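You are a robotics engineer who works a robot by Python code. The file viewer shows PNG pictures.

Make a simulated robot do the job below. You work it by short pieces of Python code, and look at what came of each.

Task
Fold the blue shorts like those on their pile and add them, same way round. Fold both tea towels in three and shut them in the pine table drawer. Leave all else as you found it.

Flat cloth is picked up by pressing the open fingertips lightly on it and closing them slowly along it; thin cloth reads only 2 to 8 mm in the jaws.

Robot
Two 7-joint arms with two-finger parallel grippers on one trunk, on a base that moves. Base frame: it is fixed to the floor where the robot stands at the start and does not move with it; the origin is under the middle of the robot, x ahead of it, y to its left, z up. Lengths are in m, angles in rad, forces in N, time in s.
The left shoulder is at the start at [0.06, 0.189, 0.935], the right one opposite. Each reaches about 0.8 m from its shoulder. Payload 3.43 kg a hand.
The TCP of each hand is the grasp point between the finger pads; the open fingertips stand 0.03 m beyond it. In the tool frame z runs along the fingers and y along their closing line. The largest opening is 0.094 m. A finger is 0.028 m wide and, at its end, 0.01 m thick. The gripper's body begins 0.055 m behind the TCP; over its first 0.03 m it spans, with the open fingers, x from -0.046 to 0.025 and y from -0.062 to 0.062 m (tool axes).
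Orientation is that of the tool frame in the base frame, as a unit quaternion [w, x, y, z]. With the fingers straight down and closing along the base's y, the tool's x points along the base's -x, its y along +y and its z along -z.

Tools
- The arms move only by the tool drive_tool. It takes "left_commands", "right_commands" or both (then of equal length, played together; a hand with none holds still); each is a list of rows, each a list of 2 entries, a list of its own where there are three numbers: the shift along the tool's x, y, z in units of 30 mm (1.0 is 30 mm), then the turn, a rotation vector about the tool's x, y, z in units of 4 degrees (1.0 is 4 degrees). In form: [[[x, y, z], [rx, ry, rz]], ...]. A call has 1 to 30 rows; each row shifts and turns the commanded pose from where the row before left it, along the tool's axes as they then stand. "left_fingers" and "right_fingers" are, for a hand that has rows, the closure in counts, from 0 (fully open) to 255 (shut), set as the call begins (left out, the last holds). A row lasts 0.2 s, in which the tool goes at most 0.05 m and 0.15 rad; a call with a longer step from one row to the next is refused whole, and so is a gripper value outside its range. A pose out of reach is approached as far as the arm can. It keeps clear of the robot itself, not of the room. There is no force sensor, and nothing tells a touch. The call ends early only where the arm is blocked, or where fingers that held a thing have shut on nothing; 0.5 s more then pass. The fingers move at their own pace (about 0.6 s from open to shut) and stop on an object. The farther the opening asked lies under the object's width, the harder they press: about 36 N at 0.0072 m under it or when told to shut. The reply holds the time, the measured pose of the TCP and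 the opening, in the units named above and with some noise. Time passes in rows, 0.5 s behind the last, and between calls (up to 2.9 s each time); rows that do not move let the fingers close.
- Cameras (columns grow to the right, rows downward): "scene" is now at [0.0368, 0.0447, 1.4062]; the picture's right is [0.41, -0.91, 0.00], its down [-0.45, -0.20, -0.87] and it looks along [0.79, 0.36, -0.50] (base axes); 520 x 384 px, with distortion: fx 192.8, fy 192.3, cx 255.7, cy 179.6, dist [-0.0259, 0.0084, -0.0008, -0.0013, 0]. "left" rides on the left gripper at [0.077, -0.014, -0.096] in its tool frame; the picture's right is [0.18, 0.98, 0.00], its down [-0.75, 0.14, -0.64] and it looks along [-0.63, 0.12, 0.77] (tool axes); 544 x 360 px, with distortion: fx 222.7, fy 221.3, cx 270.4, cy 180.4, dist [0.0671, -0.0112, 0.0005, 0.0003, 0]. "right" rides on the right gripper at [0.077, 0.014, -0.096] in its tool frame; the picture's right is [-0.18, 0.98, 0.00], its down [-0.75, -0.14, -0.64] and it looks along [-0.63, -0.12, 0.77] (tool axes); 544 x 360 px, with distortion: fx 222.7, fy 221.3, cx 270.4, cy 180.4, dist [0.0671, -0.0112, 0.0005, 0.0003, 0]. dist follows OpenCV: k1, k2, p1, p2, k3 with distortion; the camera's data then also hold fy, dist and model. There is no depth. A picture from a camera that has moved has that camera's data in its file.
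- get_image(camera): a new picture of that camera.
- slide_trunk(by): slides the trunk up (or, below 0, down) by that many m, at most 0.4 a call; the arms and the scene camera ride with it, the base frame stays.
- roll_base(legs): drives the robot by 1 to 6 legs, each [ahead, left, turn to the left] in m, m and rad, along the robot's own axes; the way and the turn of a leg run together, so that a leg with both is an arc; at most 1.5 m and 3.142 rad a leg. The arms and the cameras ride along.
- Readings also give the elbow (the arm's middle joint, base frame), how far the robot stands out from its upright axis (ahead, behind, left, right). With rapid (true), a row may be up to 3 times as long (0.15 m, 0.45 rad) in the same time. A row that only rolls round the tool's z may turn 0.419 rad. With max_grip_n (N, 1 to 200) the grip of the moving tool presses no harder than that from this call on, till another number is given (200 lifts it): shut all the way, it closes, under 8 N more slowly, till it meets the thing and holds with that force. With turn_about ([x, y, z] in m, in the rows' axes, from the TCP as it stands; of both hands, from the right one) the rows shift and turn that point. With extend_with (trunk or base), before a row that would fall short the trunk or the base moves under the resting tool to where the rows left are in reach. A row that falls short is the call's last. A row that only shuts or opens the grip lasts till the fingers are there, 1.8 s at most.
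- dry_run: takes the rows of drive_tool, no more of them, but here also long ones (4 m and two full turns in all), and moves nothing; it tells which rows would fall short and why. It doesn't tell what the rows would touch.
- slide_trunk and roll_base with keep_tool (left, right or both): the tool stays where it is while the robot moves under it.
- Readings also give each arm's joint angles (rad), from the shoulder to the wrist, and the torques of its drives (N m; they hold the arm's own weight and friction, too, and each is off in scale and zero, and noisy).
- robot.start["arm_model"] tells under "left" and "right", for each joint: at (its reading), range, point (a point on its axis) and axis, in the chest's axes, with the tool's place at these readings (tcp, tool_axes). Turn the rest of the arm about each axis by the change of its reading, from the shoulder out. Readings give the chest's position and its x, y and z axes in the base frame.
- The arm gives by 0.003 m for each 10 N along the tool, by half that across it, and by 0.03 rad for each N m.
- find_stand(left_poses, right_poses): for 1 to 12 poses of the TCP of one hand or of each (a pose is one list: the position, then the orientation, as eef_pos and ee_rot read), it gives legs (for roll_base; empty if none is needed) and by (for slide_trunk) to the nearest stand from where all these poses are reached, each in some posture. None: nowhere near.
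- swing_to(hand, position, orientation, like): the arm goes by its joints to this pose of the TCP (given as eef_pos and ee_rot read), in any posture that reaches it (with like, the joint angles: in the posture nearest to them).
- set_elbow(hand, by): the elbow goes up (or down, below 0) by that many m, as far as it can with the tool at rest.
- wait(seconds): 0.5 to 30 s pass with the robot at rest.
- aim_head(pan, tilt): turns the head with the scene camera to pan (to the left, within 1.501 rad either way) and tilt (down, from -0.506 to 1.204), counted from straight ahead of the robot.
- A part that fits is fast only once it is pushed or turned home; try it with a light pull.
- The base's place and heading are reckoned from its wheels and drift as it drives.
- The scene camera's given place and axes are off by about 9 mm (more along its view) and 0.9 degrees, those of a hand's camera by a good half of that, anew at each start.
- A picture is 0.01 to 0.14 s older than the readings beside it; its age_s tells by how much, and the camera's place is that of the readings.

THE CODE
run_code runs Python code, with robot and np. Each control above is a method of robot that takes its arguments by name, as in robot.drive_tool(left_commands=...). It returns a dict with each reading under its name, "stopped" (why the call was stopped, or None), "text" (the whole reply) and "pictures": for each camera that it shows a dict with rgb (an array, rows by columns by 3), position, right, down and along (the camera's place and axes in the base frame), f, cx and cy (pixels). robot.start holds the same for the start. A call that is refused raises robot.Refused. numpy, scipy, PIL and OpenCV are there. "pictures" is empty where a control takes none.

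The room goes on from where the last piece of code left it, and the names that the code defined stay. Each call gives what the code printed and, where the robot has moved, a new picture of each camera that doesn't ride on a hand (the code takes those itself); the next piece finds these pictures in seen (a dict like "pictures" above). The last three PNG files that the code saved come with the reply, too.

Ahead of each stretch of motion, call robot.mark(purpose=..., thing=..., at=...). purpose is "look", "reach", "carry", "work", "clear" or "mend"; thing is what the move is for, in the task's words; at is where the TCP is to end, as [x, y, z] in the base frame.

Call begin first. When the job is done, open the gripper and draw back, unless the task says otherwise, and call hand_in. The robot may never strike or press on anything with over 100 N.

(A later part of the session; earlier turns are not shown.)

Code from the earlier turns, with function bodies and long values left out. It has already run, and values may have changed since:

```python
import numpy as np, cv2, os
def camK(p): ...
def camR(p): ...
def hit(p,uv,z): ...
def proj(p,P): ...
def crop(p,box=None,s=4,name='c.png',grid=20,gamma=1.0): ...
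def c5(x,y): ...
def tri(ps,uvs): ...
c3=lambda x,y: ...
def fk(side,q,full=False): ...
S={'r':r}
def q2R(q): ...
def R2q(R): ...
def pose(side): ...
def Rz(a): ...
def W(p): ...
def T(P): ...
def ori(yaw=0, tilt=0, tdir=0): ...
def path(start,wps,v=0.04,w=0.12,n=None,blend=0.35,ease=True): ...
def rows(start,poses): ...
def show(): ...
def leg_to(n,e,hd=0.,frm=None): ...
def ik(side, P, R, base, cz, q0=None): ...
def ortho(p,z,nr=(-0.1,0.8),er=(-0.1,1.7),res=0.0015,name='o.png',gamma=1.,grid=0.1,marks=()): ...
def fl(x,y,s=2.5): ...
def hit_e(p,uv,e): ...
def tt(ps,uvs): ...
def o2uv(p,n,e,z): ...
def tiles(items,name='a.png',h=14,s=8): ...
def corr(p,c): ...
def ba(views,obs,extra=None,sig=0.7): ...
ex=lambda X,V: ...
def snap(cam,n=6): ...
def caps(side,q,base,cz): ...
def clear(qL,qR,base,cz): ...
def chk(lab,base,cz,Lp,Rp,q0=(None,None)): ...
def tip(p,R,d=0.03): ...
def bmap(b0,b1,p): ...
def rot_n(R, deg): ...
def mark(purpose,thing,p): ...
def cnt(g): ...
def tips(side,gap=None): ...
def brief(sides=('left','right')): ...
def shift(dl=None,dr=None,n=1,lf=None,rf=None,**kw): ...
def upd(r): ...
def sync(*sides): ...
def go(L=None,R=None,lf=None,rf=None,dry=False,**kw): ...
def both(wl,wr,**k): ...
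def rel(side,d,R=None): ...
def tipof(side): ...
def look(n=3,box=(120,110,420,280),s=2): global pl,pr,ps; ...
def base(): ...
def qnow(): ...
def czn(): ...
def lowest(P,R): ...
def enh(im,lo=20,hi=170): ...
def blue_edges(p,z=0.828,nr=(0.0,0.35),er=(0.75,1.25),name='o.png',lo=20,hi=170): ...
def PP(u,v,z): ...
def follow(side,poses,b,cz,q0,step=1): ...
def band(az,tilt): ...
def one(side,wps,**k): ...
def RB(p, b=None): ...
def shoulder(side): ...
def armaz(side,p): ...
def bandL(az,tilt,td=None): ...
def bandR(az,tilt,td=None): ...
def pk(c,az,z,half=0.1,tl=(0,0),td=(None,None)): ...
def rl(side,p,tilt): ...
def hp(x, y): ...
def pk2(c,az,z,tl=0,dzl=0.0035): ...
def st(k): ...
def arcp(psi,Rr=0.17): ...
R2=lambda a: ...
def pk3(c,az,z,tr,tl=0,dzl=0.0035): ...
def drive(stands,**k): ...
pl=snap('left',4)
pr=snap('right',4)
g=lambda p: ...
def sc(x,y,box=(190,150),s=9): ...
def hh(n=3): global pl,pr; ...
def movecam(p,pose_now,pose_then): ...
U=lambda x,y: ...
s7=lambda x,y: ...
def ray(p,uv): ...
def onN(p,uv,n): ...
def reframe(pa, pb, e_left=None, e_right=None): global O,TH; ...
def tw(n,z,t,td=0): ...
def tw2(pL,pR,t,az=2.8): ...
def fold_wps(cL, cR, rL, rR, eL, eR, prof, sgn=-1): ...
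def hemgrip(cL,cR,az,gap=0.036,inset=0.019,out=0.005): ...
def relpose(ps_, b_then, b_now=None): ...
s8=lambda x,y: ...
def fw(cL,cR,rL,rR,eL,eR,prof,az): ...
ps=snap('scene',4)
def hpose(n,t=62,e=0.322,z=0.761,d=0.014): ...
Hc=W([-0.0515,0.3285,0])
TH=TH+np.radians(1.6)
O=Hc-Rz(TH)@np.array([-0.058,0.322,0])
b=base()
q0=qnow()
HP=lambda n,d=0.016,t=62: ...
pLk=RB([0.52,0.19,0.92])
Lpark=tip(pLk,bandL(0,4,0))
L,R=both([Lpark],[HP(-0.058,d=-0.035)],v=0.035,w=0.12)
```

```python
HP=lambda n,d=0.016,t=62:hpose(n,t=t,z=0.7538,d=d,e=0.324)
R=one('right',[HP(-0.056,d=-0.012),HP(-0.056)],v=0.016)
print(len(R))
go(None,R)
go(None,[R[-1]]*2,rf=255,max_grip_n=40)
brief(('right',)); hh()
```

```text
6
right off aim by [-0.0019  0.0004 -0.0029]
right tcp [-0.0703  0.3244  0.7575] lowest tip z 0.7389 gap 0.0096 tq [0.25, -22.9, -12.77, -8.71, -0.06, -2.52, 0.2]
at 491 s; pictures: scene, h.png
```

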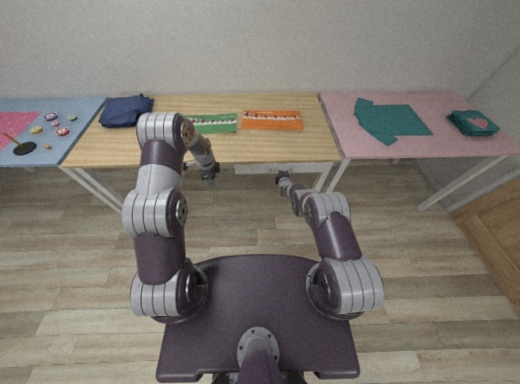

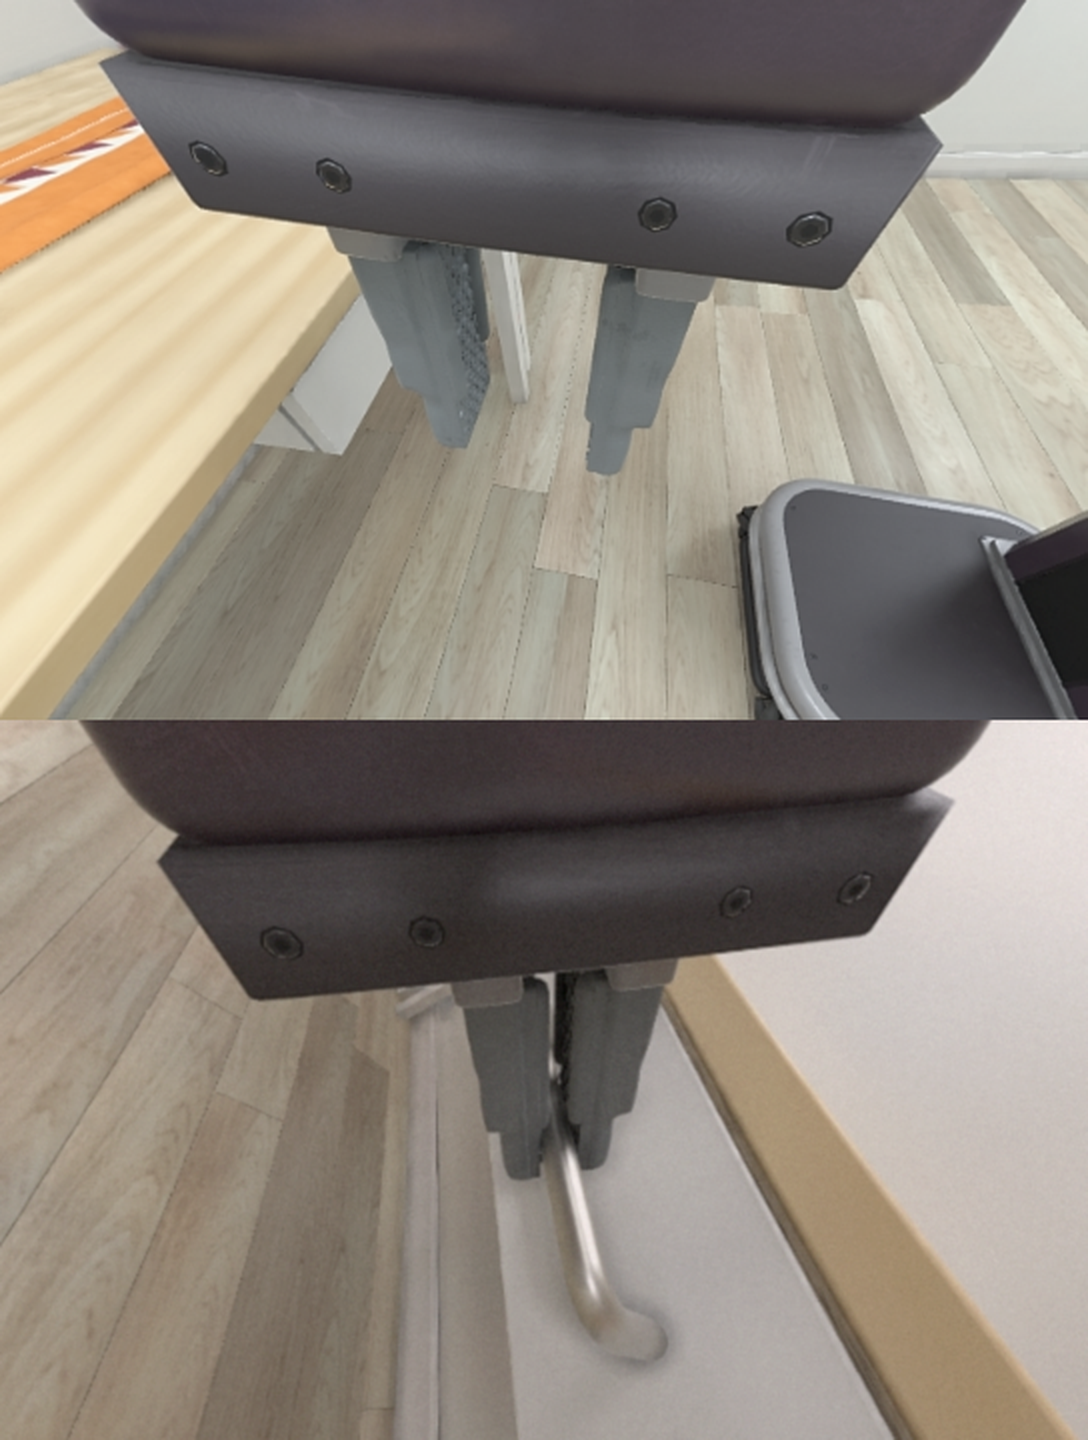

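```python
HP=lambda n,d=0.016,t=62:hpose(n,t=t,z=0.7500,d=d,e=0.3245)
mark('work','pine table drawer',HP(-0.058-0.28)[0])
steps=[0.004,0.007,0.011,0.016,0.02,0.022,0.022,0.022,0.02,0.016,0.012,0.01,0.008]
ns=-0.058-np.cumsum(steps); print(ns[-1])
R=[HP(n) for n in ns]
go(None,R)
brief(('right',)); look(box=(180,120,360,260))
```

```text
-0.248
right off aim by [ 0.0097  0.0001 -0.0004]
right tcp [-0.2506  0.3246  0.7562] lowest tip z 0.7380 gap 0.0096 tq [-1.29, -8.53, 2.62, 3.01, 0.04, -0.71, 0.12]
at 494 s; pictures: scene, h.png, a.png
```

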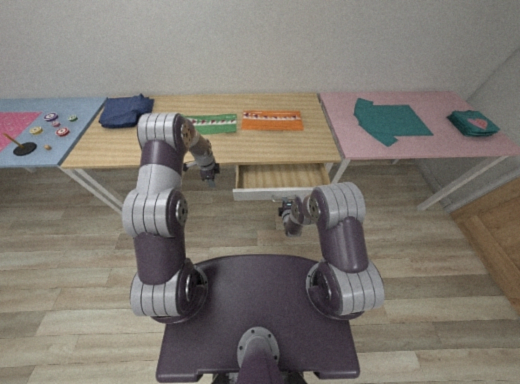

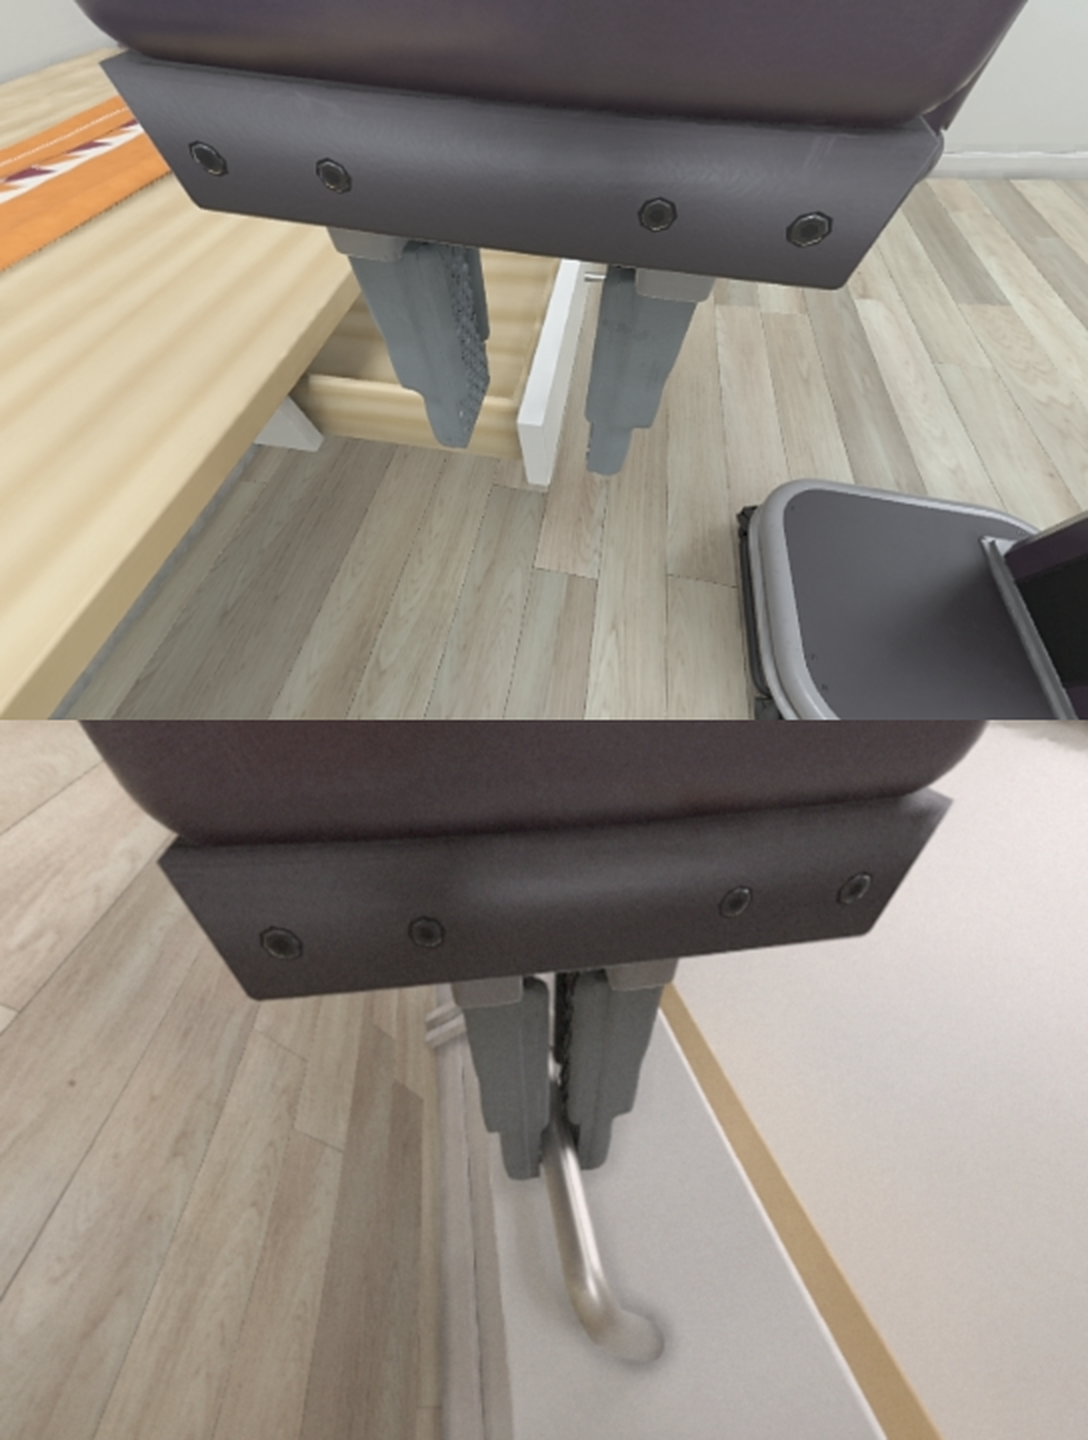

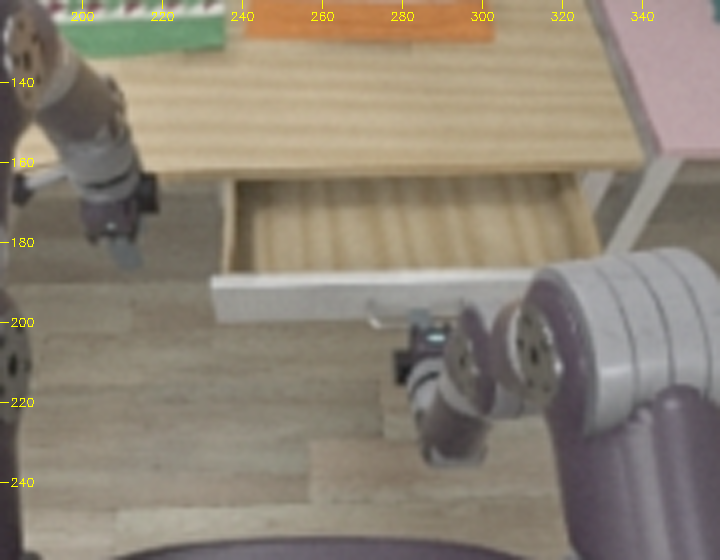

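```python
n0=T(pose('right')[0])[0]
go(None,[HP(-0.2505),HP(-0.253)])
print('moved',T(pose('right')[0])[0]-n0); brief(('right',))
```

```text
right off aim by [ 0.0097 -0.0002 -0.0003]
moved -0.004990626168222434
right tcp [-0.2556  0.3243  0.7563] lowest tip z 0.7381 gap 0.0096 tq [-1.63, -7.99, 2.45, 2.6, -0.05, -0.8, 0.11]
at 495 s; pictures: scene
```

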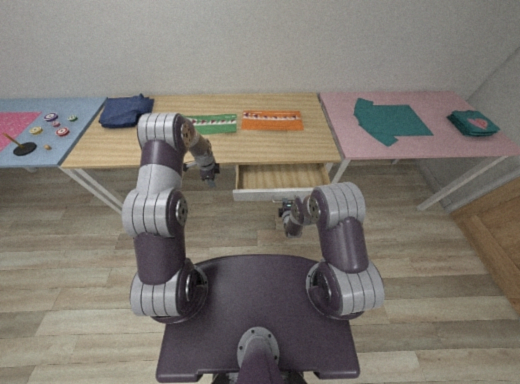

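```python
n=-0.253
for k in range(3):
    ns=n-np.cumsum([0.006]*6); n=ns[-1]
    ok=go(None,[HP(x) for x in ns])
    lag=T(pose('right')[0])[0]-T(HP(n)[0])[0]
    print(k,ok,round(n,3),'lag %.4f'%lag,S['r']['right_finger_gap'],S['r']['right_joint torques'])
    if not ok or lag>0.0125: break
look(box=(180,120,360,260))
```

```text
right off aim by [ 0.0096 -0.0001 -0.0005]
0 True -0.289 lag 0.0096 0.0096 [-0.76, -8.16, 2.55, 3.19, -0.38, -1.25, 0.15]
right off aim by [ 0.0102 -0.     -0.0007]
1 True -0.325 lag 0.0102 0.0096 [-1.08, -7.04, 5.05, 4.61, -0.48, -1.12, 0.17]
right off aim by [ 0.0102  0.     -0.001 ]
2 True -0.361 lag 0.0102 0.0096 [-0.37, -5.56, 5.07, 5.31, -0.23, -0.95, 0.12]
at 500 s; pictures: scene, h.png, a.png
```

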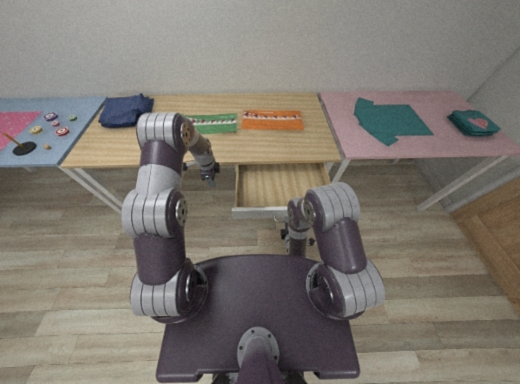

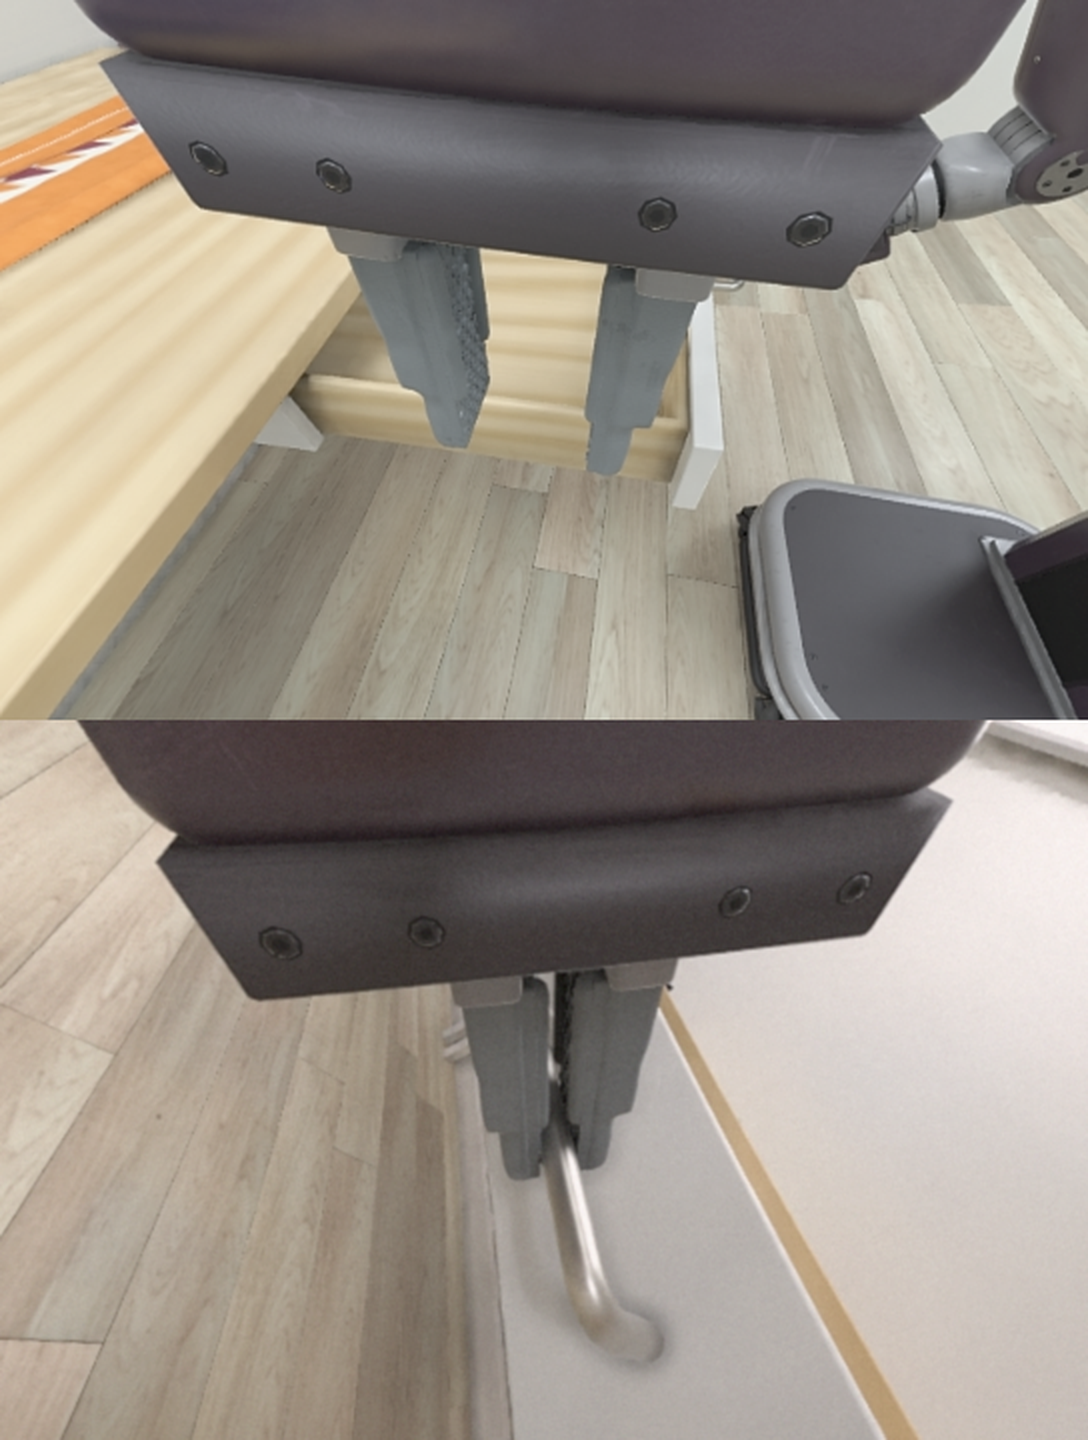

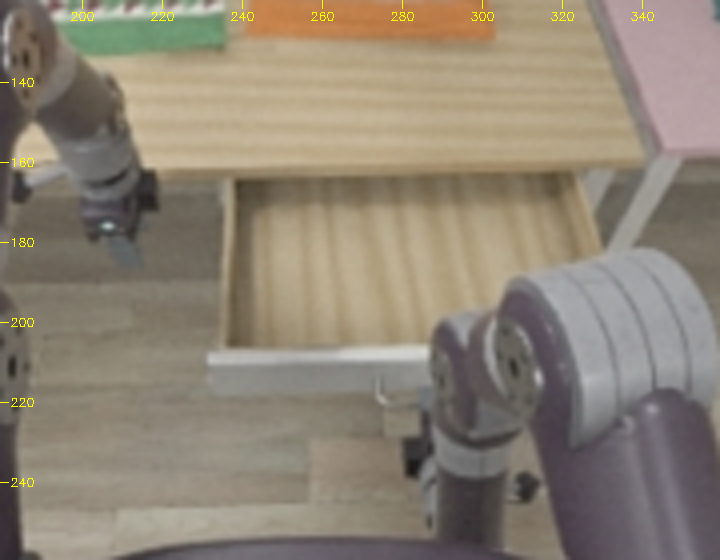

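```python
pDL,pDS=pl,ps
crop(pl,(170,90,420,230),5,'a.png',grid=10)
crop(ps,(222,150,345,222),11,'b.png',grid=10)
# front panel's left end
for xy in ((693,447),(722,449),(674,507),(697,508)): print(xy,[T(hit(pl,U(*xy),z)[0]).round(3) for z in (0.795,0.710)])
for xy in ((310,377),(400,388),(685,428),(670,418),(322,435),(520,459),(670,480)): print(xy,[T(hit(pl,U(*xy),z)[0]).round(3) for z in (0.785,0.78,0.775,0.72,0.715)])
print(base(),czn())
```

```text
(693, 447) [array([-0.295,  0.588,  0.795]), array([-0.311,  0.534,  0.71 ])]
(722, 449) [array([-0.311,  0.586,  0.795]), array([-0.333,  0.532,  0.71 ])]
(674, 507) [array([-0.283,  0.628,  0.795]), array([-0.295,  0.588,  0.71 ])]
(697, 508) [array([-0.295,  0.626,  0.795]), array([-0.312,  0.586,  0.71 ])]
(310, 377) [array([-0.013,  0.562,  0.785]), array([-0.009,  0.559,  0.78 ]), array([-0.004,  0.555,  0.775]), array([0.046, 0.517, 0.72 ]), array([0.051, 0.513, 0.715])]
(400, 388) [array([-0.087,  0.563,  0.785]), array([-0.084,  0.559,  0.78 ]), array([-0.081,  0.556,  0.775]), array([-0.046,  0.517,  0.72 ]), array([-0.043,  0.514,  0.715])]
(685, 428) [array([-0.292,  0.568,  0.785]), array([-0.293,  0.564,  0.78 ]), array([-0.294,  0.561,  0.775]), array([-0.303,  0.523,  0.72 ]), array([-0.304,  0.52 ,  0.715])]
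(670, 418) [array([-0.282,  0.561,  0.785]), array([-0.283,  0.558,  0.78 ]), array([-0.284,  0.554,  0.775]), array([-0.291,  0.515,  0.72 ]), array([-0.292,  0.512,  0.715])]
(322, 435) [array([-0.05 ,  0.609,  0.785]), array([-0.046,  0.607,  0.78 ]), array([-0.043,  0.604,  0.775]), array([-0.   ,  0.575,  0.72 ]), array([0.004, 0.573, 0.715])]
(520, 459) [array([-0.189,  0.607,  0.785]), array([-0.188,  0.605,  0.78 ]), array([-0.187,  0.602,  0.775]), array([-0.174,  0.573,  0.72 ]), array([-0.173,  0.57 ,  0.715])]
(670, 480) [array([-0.282,  0.607,  0.785]), array([-0.283,  0.604,  0.78 ]), array([-0.284,  0.601,  0.775]), array([-0.291,  0.572,  0.72 ]), array([-0.292,  0.57 ,  0.715])]
(np.float64(-0.7440348381142873), np.float64(0.48290562799667935), np.float64(-0.6151234440560708)) 1.1876
at 500 s; pictures: a.png, b.png
```

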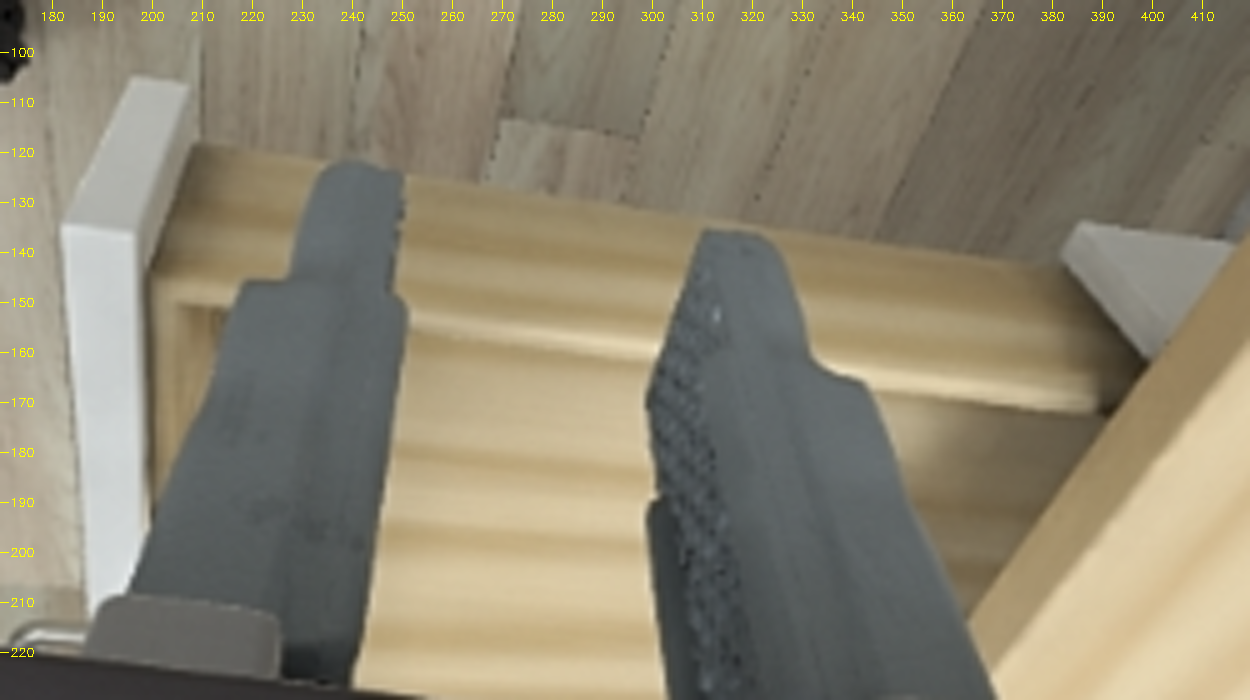

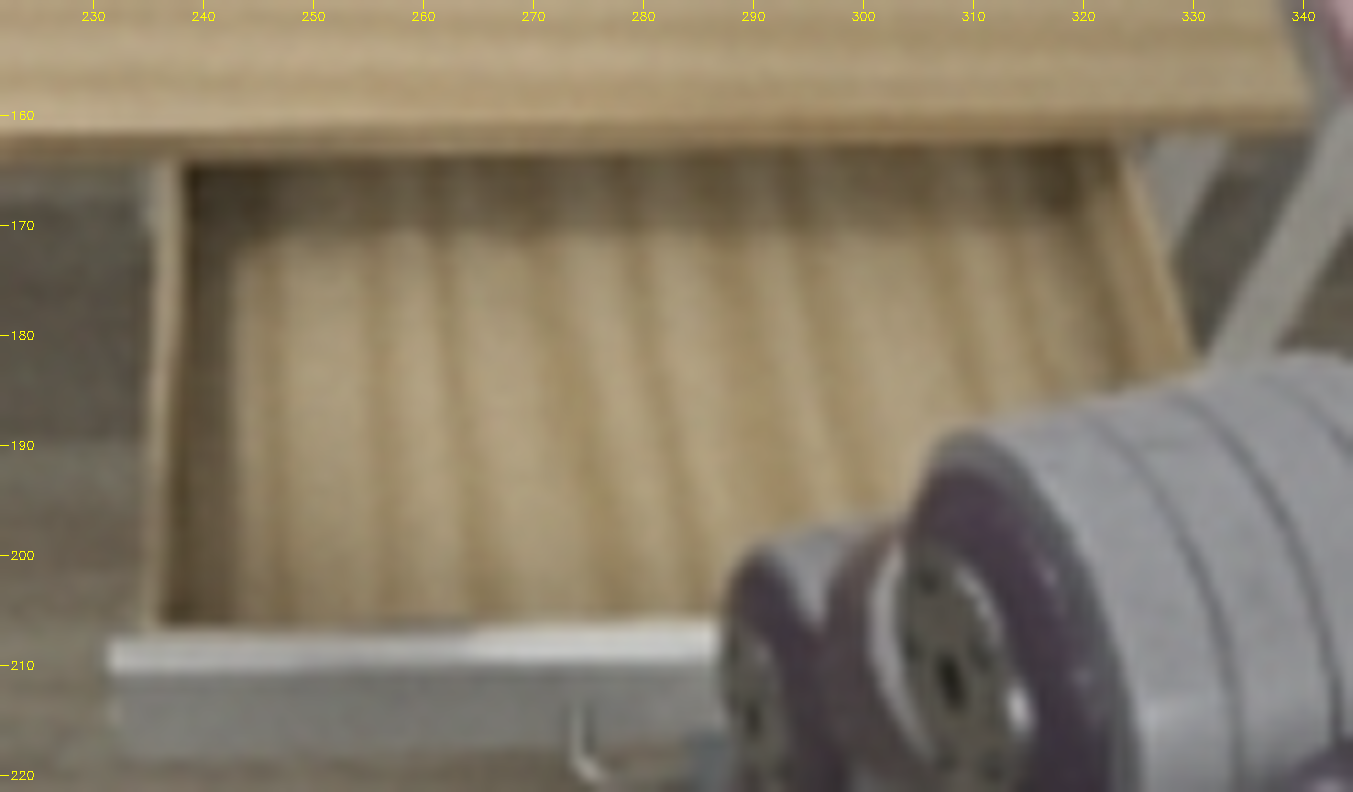

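```python
n=-0.361
ns=n-np.cumsum([0.005]*8)
if go(None,[HP(x) for x in ns],dry=True):
    for part in (ns[:4],ns[4:]):
        ok=go(None,[HP(x) for x in part]); n=part[-1]
        lag=T(pose('right')[0])[0]-T(HP(n)[0])[0]
        print(ok,round(n,3),'lag %.4f'%lag,S['r']['right_finger_gap'],S['r']['right_joint torques'])
        if not ok or lag>0.013: break
brief(('right',)); print(czn())
```

```text
right off aim by [ 0.0096  0.0001 -0.0013]
True -0.381 lag 0.0096 0.0096 [-0.69, -5.97, 4.82, 5.2, -0.3, -1.48, 0.11]
right off aim by [ 0.0122  0.0001 -0.0013]
True -0.401 lag 0.0122 0.0096 [-1.54, -3.86, 8.25, 7.27, -0.17, -1.0, 0.14]
right tcp [-0.4011  0.3246  0.7553] lowest tip z 0.7372 gap 0.0096 tq [-1.54, -3.86, 8.25, 7.27, -0.17, -1.0, 0.14]
1.1859
at 502 s; pictures: scene
```

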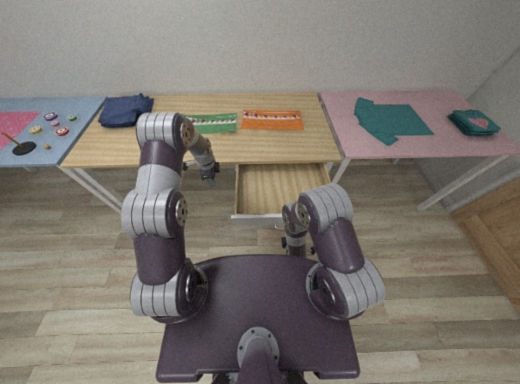

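```python
ps=snap('scene',5)
ortho(ps,0.825,nr=(0.1,0.55),er=(0.05,1.1),res=0.0008,name='o.png',grid=0.05)
q0=qnow()
for bn in (-0.33,-0.35,-0.37,-0.39):
    for cz in (1.186,):
        b=(bn,0.36,0)
        chk('bn %.2f'%bn,b,cz,tip([0.30,0.53,0.823],bandL(0,0,0)),tip([0.29,0.19,0.821],bandR(0,0,0)),(q0[0],q0[0]*np.array([-1,1,1,1,-1,1,1])))
        chk('  hi',b,cz,tip([0.25,0.53,1.03],bandL(0,10,0)),tip([0.25,0.19,1.03],bandR(0,10,0)),(q0[0],q0[0]*np.array([-1,1,1,1,-1,1,1])))
print(q0)
print(S['r']['text'])
```

```text
bn -0.33 L err 0.004 0.01 [-0.03  1.59 -0.21  0.79  0.    0.96 -1.54] R err 0.000 0.00 [-0.04  1.5  -0.06  0.74 -0.    0.96 -1.53] clear (0.236, 0.301)
  hi L err 0.000 0.00 [-0.04  0.72  0.08  1.41 -0.01  0.77 -1.53] R err 0.000 0.00 [-0.04  0.72  0.08  1.41 -0.01  0.77 -1.52] clear (0.239, 0.339)
bn -0.35 L err 0.014 0.05 [-0.03  1.61 -0.21  0.74  0.    0.96 -1.54] R err 0.009 0.03 [-0.03  1.61 -0.21  0.76 -0.    0.96 -1.54] clear (0.237, 0.301)
  hi L err 0.000 0.00 [-0.04  0.79  0.04  1.3  -0.01  0.82 -1.53] R err 0.000 0.00 [-0.04  0.79  0.04  1.3  -0.01  0.83 -1.52] clear (0.238, 0.342)
bn -0.37 L err 0.024 0.08 [-0.03  1.64 -0.22  0.68  0.    0.96 -1.54] R err 0.019 0.06 [-0.03  1.63 -0.21  0.71 -0.    0.96 -1.54] clear (0.238, 0.301)
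  hi L err 0.000 0.00 [-0.03  0.88  0.01  1.19 -0.01  0.89 -1.53] R err 0.000 0.00 [-0.04  0.88  0.01  1.19 -0.01  0.89 -1.53] clear (0.238, 0.344)
bn -0.39 L err 0.035 0.11 [-0.03  1.66 -0.22  0.63  0.    0.96 -1.54] R err 0.030 0.09 [-0.03  1.65 -0.21  0.65 -0.    0.96 -1.54] clear (0.238, 0.3)
  hi L err 0.000 0.00 [-0.03  1.05 -0.2   1.15 -0.01  0.96 -1.54] R err 0.000 0.00 [-0.04  1.05 -0.2   1.16 -0.01  0.96 -1.53] clear (0.238, 0.347)
(array([ 0.007,  0.754,  0.222,  1.58 ,  0.007,  0.511, -1.564]), array([-0.314,  1.098,  1.468,  1.058,  0.267, -1.562, -1.438]))
time: 502.0
left_eef_pos: [0.4812, 0.987, 0.9485]
left_ee_rot: [0.022, 0.595, 0.803, 0.026]
left_finger_gap: 0.036
left_joint angles: [0.007, 0.754, 0.222, 1.58, 0.007, 0.511, -1.564]
left_joint torques: [0.93, -15.22, -7.51, -3.26, 0.02, -0.36, 0.27]
left_elbow: [0.2912, 0.9321, 1.362]
right_eef_pos: [0.4098, 0.6073, 0.7553]
right_ee_rot: [-0.416, 0.687, -0.509, 0.311]
right_finger_gap: 0.0096
right_joint angles: [-0.314, 1.098, 1.468, 1.058, 0.267, -1.562, -1.438]
right_joint torques: [-1.54, -3.86, 8.25, 7.27, -0.17, -1.0, 0.14]
right_elbow: [0.3098, 0.607, 1.1069]
right joints allow a turn about the tool's z of: [4.363, -1.571]
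trunk travel left (down, up): [-0.759, 0.231]
robot x, y, heading: [0.0359, 0.6598, 0.282]
stands out: [0.56, 0.26, 0.3, 0.27]
chest position: [0.0413, 0.6627, 1.1859]
chest axes: [[0.9615, 0.2749, -0.0051], [-0.2749, 0.9615, 0.0003], [0.005, 0.0012, 1.0]]
head pan, tilt: [0.0, 0.949]
at 502 s; pictures: o.png
```

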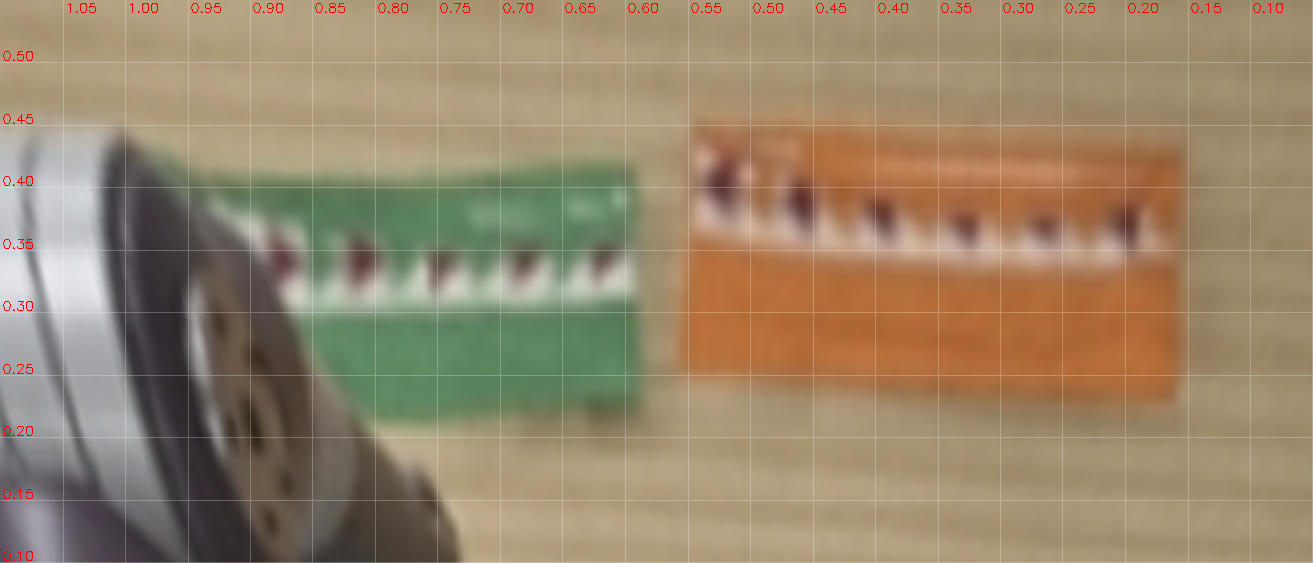

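```python
pr=snap('right',1); pn=pose('right')
def projT(p,P):
    c=(W(P)-np.array(p['position']))@camR(p); K,d=camK(p); x,y=c[0]/c[2],c[1]/c[2]; r2=x*x+y*y; k=1+d[0]*r2+d[1]*r2*r2
    return np.round([K[0,0]*x*k+K[0,2],K[1,1]*y*k+K[1,2],c[2]],2)
for tp,t,az in (([-0.42,0.31,0.90],10,0),([-0.40,0.30,0.93],0,0),([-0.40,0.30,0.93],0,15),([-0.30,0.30,0.93],0,0)):
    q=movecam(pr,pn,tip(tp,bandR(az,t,0)))
    print(tp,t,az,[projT(q,RB([x,-0.08,z])).tolist() for x,z in ((-0.14,0.5),(-0.14,0.76),(-0.14,1.0),(0.,0.76),(0.,1.0))])
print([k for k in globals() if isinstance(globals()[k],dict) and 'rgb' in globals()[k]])
```

```text
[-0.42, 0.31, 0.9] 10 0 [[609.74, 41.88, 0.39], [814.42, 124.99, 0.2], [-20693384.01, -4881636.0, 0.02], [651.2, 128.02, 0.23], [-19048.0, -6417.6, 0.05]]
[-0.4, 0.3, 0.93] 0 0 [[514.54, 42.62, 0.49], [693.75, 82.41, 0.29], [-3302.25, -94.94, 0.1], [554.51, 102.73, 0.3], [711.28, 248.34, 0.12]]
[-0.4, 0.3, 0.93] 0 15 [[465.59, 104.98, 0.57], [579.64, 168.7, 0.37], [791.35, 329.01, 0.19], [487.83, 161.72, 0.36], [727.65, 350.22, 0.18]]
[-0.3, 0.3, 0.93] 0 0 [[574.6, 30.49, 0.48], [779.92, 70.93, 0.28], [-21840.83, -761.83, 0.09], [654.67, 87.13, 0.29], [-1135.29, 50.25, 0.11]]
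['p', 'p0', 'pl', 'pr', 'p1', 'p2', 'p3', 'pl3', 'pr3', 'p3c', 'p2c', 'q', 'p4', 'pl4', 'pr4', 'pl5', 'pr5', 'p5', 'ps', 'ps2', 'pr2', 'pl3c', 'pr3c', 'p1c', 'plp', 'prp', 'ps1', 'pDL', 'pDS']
at 502 s; pictures: none, as the robot has not moved
```

```python
nb=-0.389
HQ=lambda n,d=0.016,t=62:hpose(n,t=t,z=0.7500,d=d,e=0.3245)
up=tip([-0.41,0.305,0.92],bandR(24,4,0))
mark('clear','pine table drawer',up[0])
R0=[HQ(-0.394),HQ(nb)]
R1=[HQ(nb),HQ(nb)]+path(HQ(nb),[HQ(nb,d=-0.022,t=58),tip([-0.42,0.32,0.81],bandR(4,42,0)),up],v=0.028,w=0.12,blend=0.25)
print(len(R1))
if go(None,R0+R1,dry=True):
    go(None,R0)
    go(None,R1,rf=cnt(0.034))
brief(('right',)); hh()
```

```text
14
DRY: right hand would fall short: row 8, 9, 10, 11, 12, 13, 14, 15, 16 (row 8: the arm would meet the robot's body; short by 0.011 m and 0.052 rad; another posture of the arm reaches the last pose; with extend_with the robot looks for a place from which the rows are in reach)
right tcp [-0.4011  0.3246  0.7553] lowest tip z 0.7372 gap 0.0096 tq [-1.54, -3.86, 8.25, 7.27, -0.17, -1.0, 0.14]
at 502 s; pictures: scene, h.png
```

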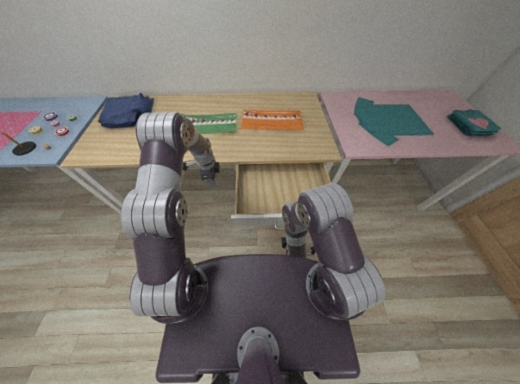

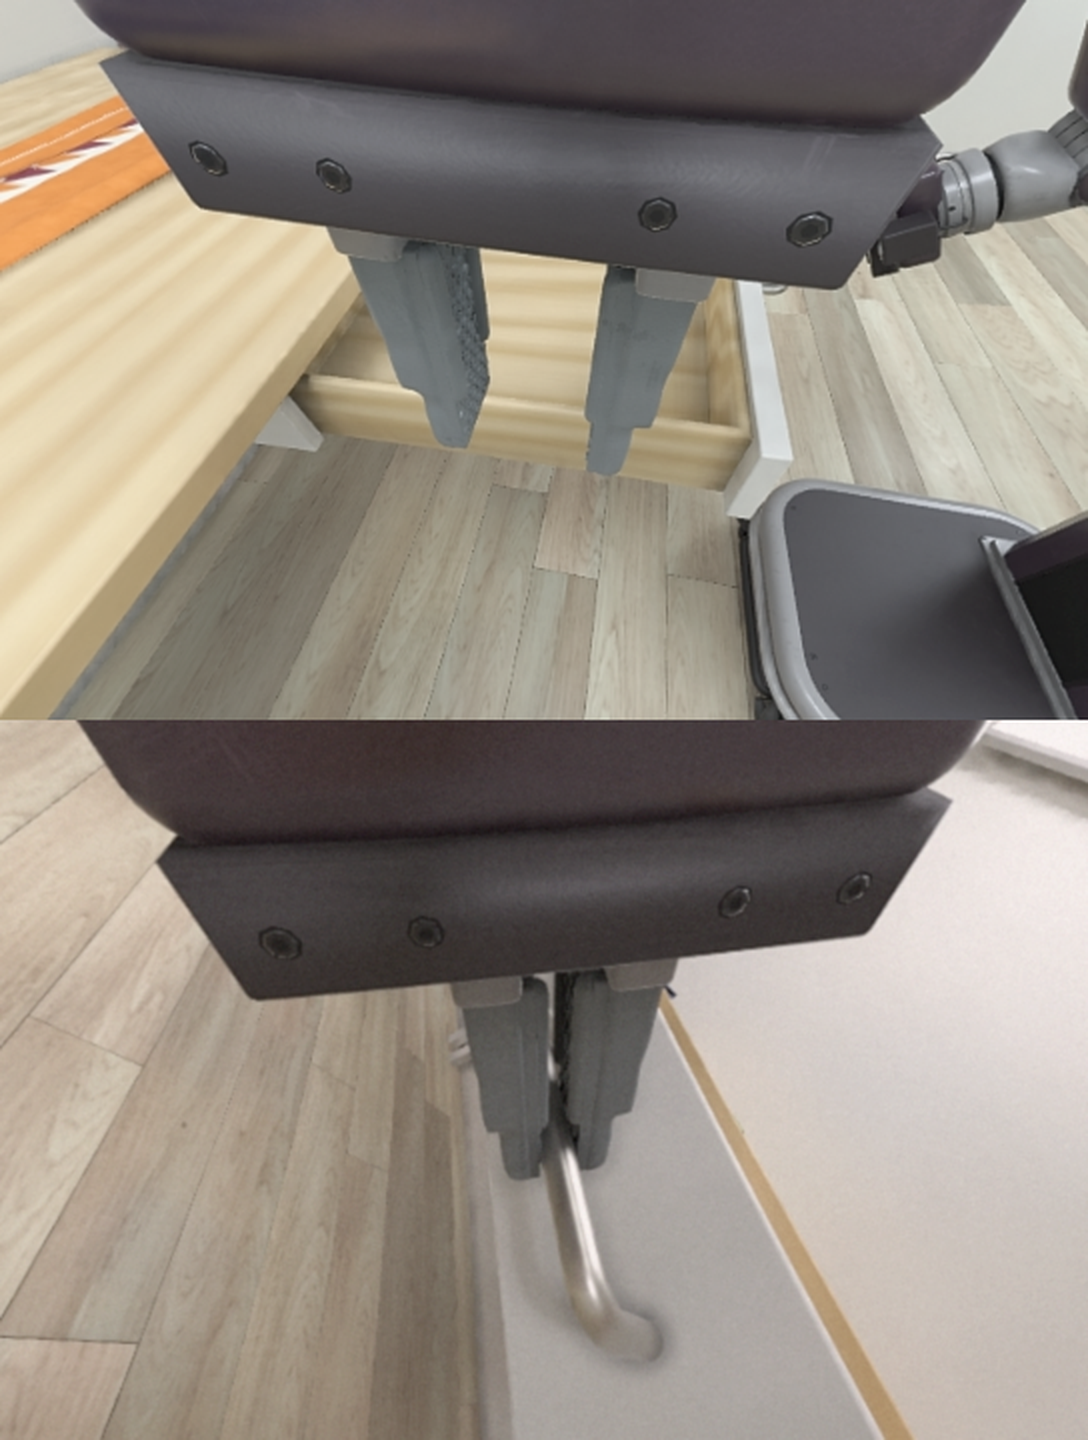

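```python
for up in (tip([-0.375,0.305,0.915],bandR(24,2,0)),tip([-0.35,0.305,0.915],bandR(26,0,0)),tip([-0.33,0.305,0.915],bandR(30,0,0))):
    R1=[HQ(nb),HQ(nb)]+path(HQ(nb),[HQ(nb,d=0.002,t=48),HQ(nb,d=-0.026,t=34),tip([-0.398,0.32,0.83],bandR(8,18,0)),up],v=0.028,w=0.11,blend=0.25)
    ok=go(None,R0+R1,dry=True); print(len(R1),ok)
    if ok: break
if ok:
    mark('clear','pine table drawer',up[0])
    go(None,R0)
    go(None,R1,rf=cnt(0.034))
brief(('right',)); hh()
```

```text
15 True
right tcp [-0.3763  0.305   0.9445] lowest tip z 0.9138 gap 0.0336 tq [-0.26, -11.38, -7.58, -2.59, 0.07, -0.1, -0.12]
at 506 s; pictures: scene, h.png
```

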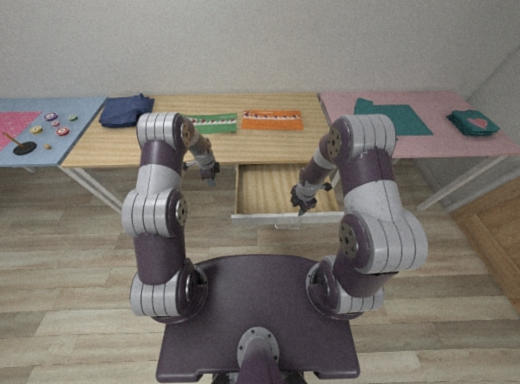

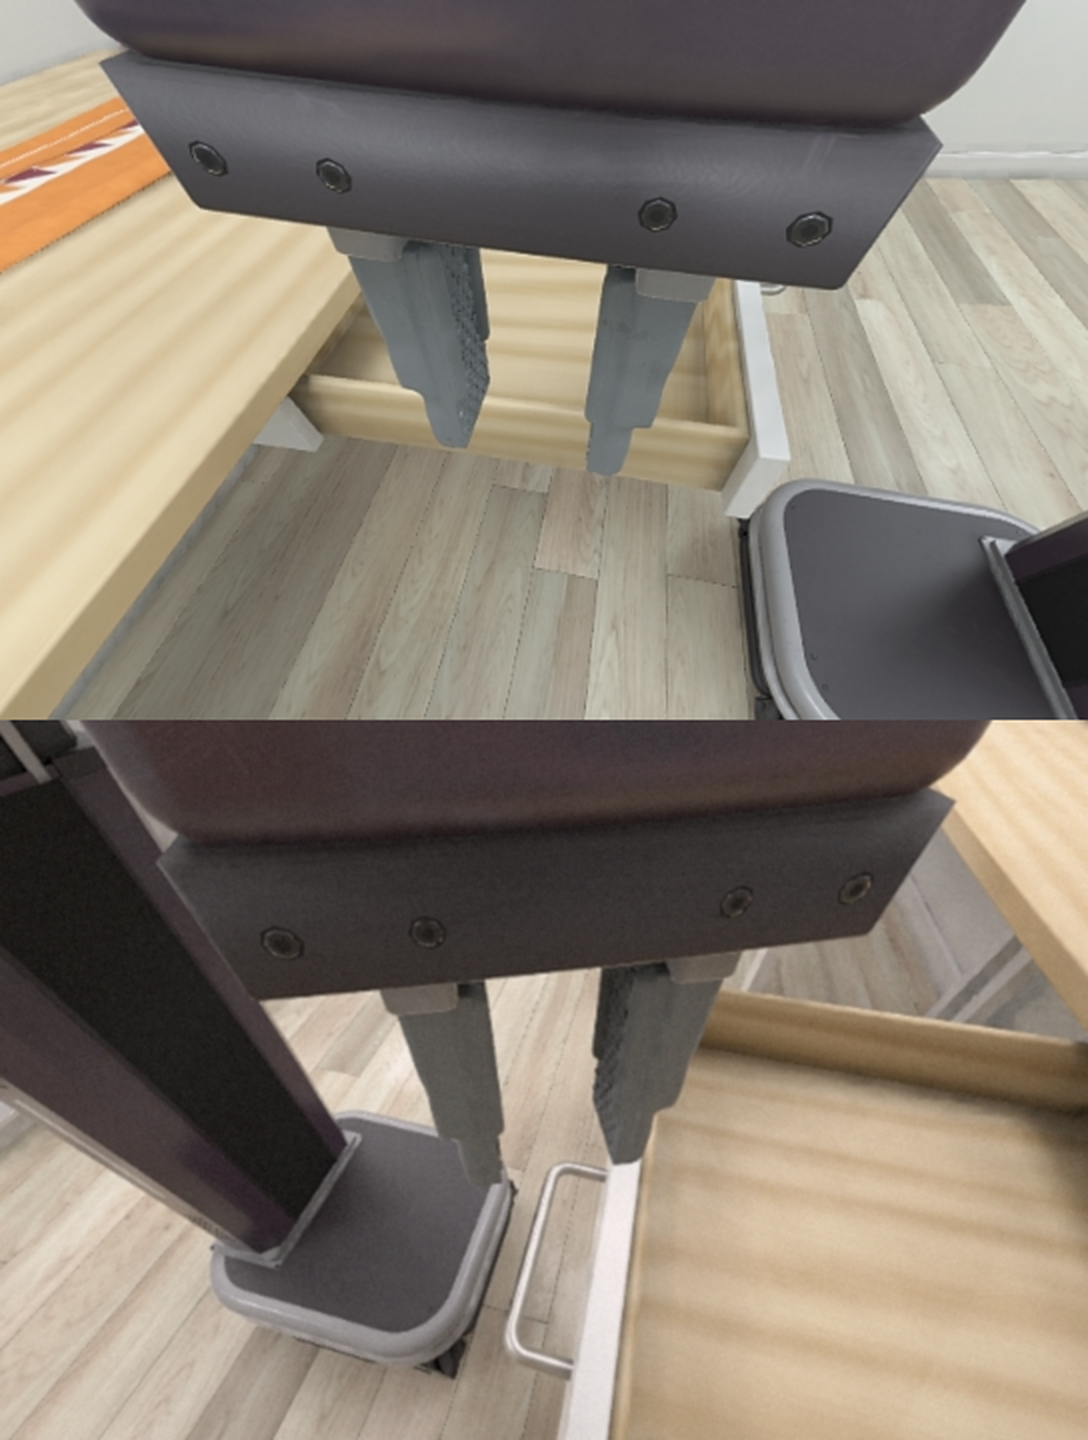

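```python
b=base()
def toR(p): return Rz(np.radians(b[2])).T@(np.array(p)-[b[0],b[1],0])
def onE(p,uv,e):
    o=T(np.array(p['position'])); d=ray(p,uv)[0]@Rz(TH); return o+d*(e-o[1])/d[1]
for xy in ((345,1135),(250,995),(160,865),(100,765),(50,780),(285,1240),(0,900)):
    print(xy,'on x=-0.14',toR(onN(pr,U(*xy),b[0]-0.14)).round(3),' y=.08',toR(onE(pr,U(*xy),b[1]+0.08)).round(3),' y=-.08',toR(onE(pr,U(*xy),b[1]-0.08)).round(3))
for xy in ((730,993),(1080,1040),(705,1048),(1070,1108)): print('left wall',onE(pr,U(*xy),0.558).round(3))
for xy in ((545,1200),(515,1330)): print('bar',T(hit(pr,U(*xy),0.752)[0]).round(3))
for xy in ((610,1180),(568,1430),(638,1180),(603,1430)): print('panel',T(hit(pr,U(*xy),0.795)[0]).round(3))
for xy in ((655,1120),(628,1430)): print('inner',T(hit(pr,U(*xy),0.785)[0]).round(3))
print('L inner corner',[onN(pl,U(*xy),-0.318).round(3) for xy in ((738,425),(708,420),(700,310))])
crop(pr,(380,200,544,360),6,'a.png',gamma=0.5)
```

```text
(345, 1135) on x=-0.14 [-0.142  0.159  0.188]  y=.08 [-0.039  0.08   0.354]  y=-.08 [ 0.166 -0.078  0.685]
(250, 995) on x=-0.14 [-0.142  0.143  0.592]  y=.08 [-0.056  0.079  0.665]  y=-.08 [ 0.157 -0.078  0.846]
(160, 865) on x=-0.14 [-0.141  0.136  0.779]  y=.08 [-0.063  0.079  0.818]  y=-.08 [ 0.153 -0.078  0.926]
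(100, 765) on x=-0.14 [-0.142  0.141  0.869]  y=.08 [-0.058  0.079  0.896]  y=-.08 [ 0.156 -0.078  0.966]
(50, 780) on x=-0.14 [-0.141  0.092  0.87 ]  y=.08 [-0.12   0.079  0.877]  y=-.08 [ 0.124 -0.079  0.956]
(285, 1240) on x=-0.14 [-0.139 -0.065  0.161]  y=.08 [-0.537  0.074 -0.506]  y=-.08 [-0.092 -0.081  0.239]
(0, 900) on x=-0.14 [-0.14  -0.005  0.811]  y=.08 [-0.318  0.077  0.734]  y=-.08 [ 0.021 -0.08   0.882]
left wall [-0.274  0.558  0.8  ]
left wall [-0.037  0.558  0.808]
left wall [-0.274  0.558  0.732]
left wall [0.01  0.558 0.742]
bar [-0.383  0.358  0.752]
bar [-0.38   0.279  0.752]
panel [-0.345  0.362  0.795]
panel [-0.345  0.243  0.795]
panel [-0.328  0.367  0.795]
panel [-0.33   0.247  0.795]
inner [-0.321  0.421  0.785]
inner [-0.318  0.25   0.785]
L inner corner [array([-0.318,  0.579,  0.812]), array([-0.318,  0.526,  0.739]), array([-0.318,  0.388,  0.732])]
at 506 s; pictures: a.png
```

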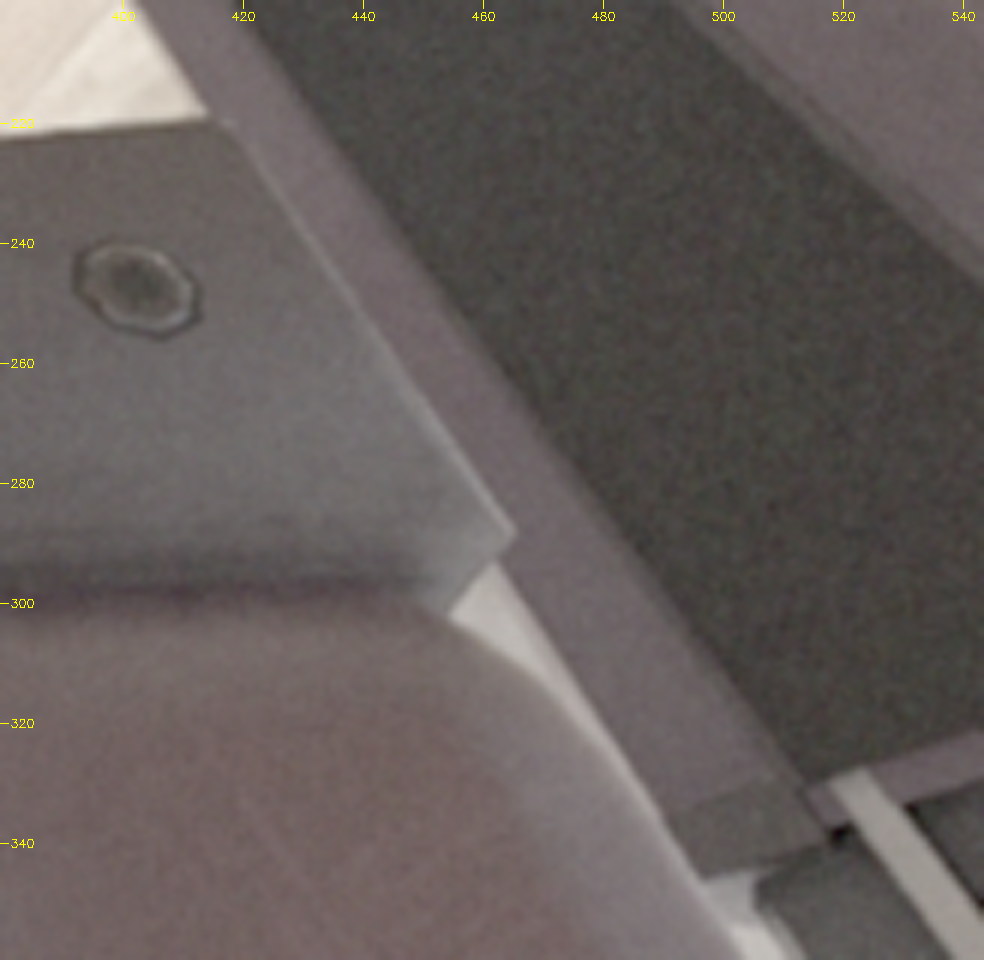

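```python
crop(pl,(0,20,190,140),7,'a.png',gamma=0.6,grid=10)
crop(pr,(270,20,470,180),6,'b.png',gamma=0.6,grid=10)
X,e=tt([pl,pr],[U(983,538),U(278,1266)]); print(toR(X).round(3),e)
for z in (0.24,0.27,0.30,0.33):
    print(z,[toR(T(hit(p,U(*xy),z)[0])).round(3) for p,xy in ((pl,(983,538)),(pl,(1085,720-12)),(pr,(278,1266)),(pr,(360,1135)))])
```

```text
[-0.056 -0.127  0.284] [2.04 1.39]
0.24 [array([-0.093, -0.15 ,  0.24 ]), array([-0.12 ,  0.062,  0.24 ]), array([-0.076, -0.121,  0.24 ]), array([-0.081,  0.142,  0.24 ])]
0.27 [array([-0.071, -0.134,  0.27 ]), array([-0.097,  0.069,  0.27 ]), array([-0.059, -0.126,  0.27 ]), array([-0.063,  0.127,  0.27 ])]
0.3 [array([-0.049, -0.119,  0.3  ]), array([-0.074,  0.077,  0.3  ]), array([-0.042, -0.13 ,  0.3  ]), array([-0.046,  0.112,  0.3  ])]
0.33 [array([-0.027, -0.103,  0.33 ]), array([-0.051,  0.084,  0.33 ]), array([-0.024, -0.135,  0.33 ]), array([-0.028,  0.098,  0.33 ])]
at 506 s; pictures: a.png, b.png
```

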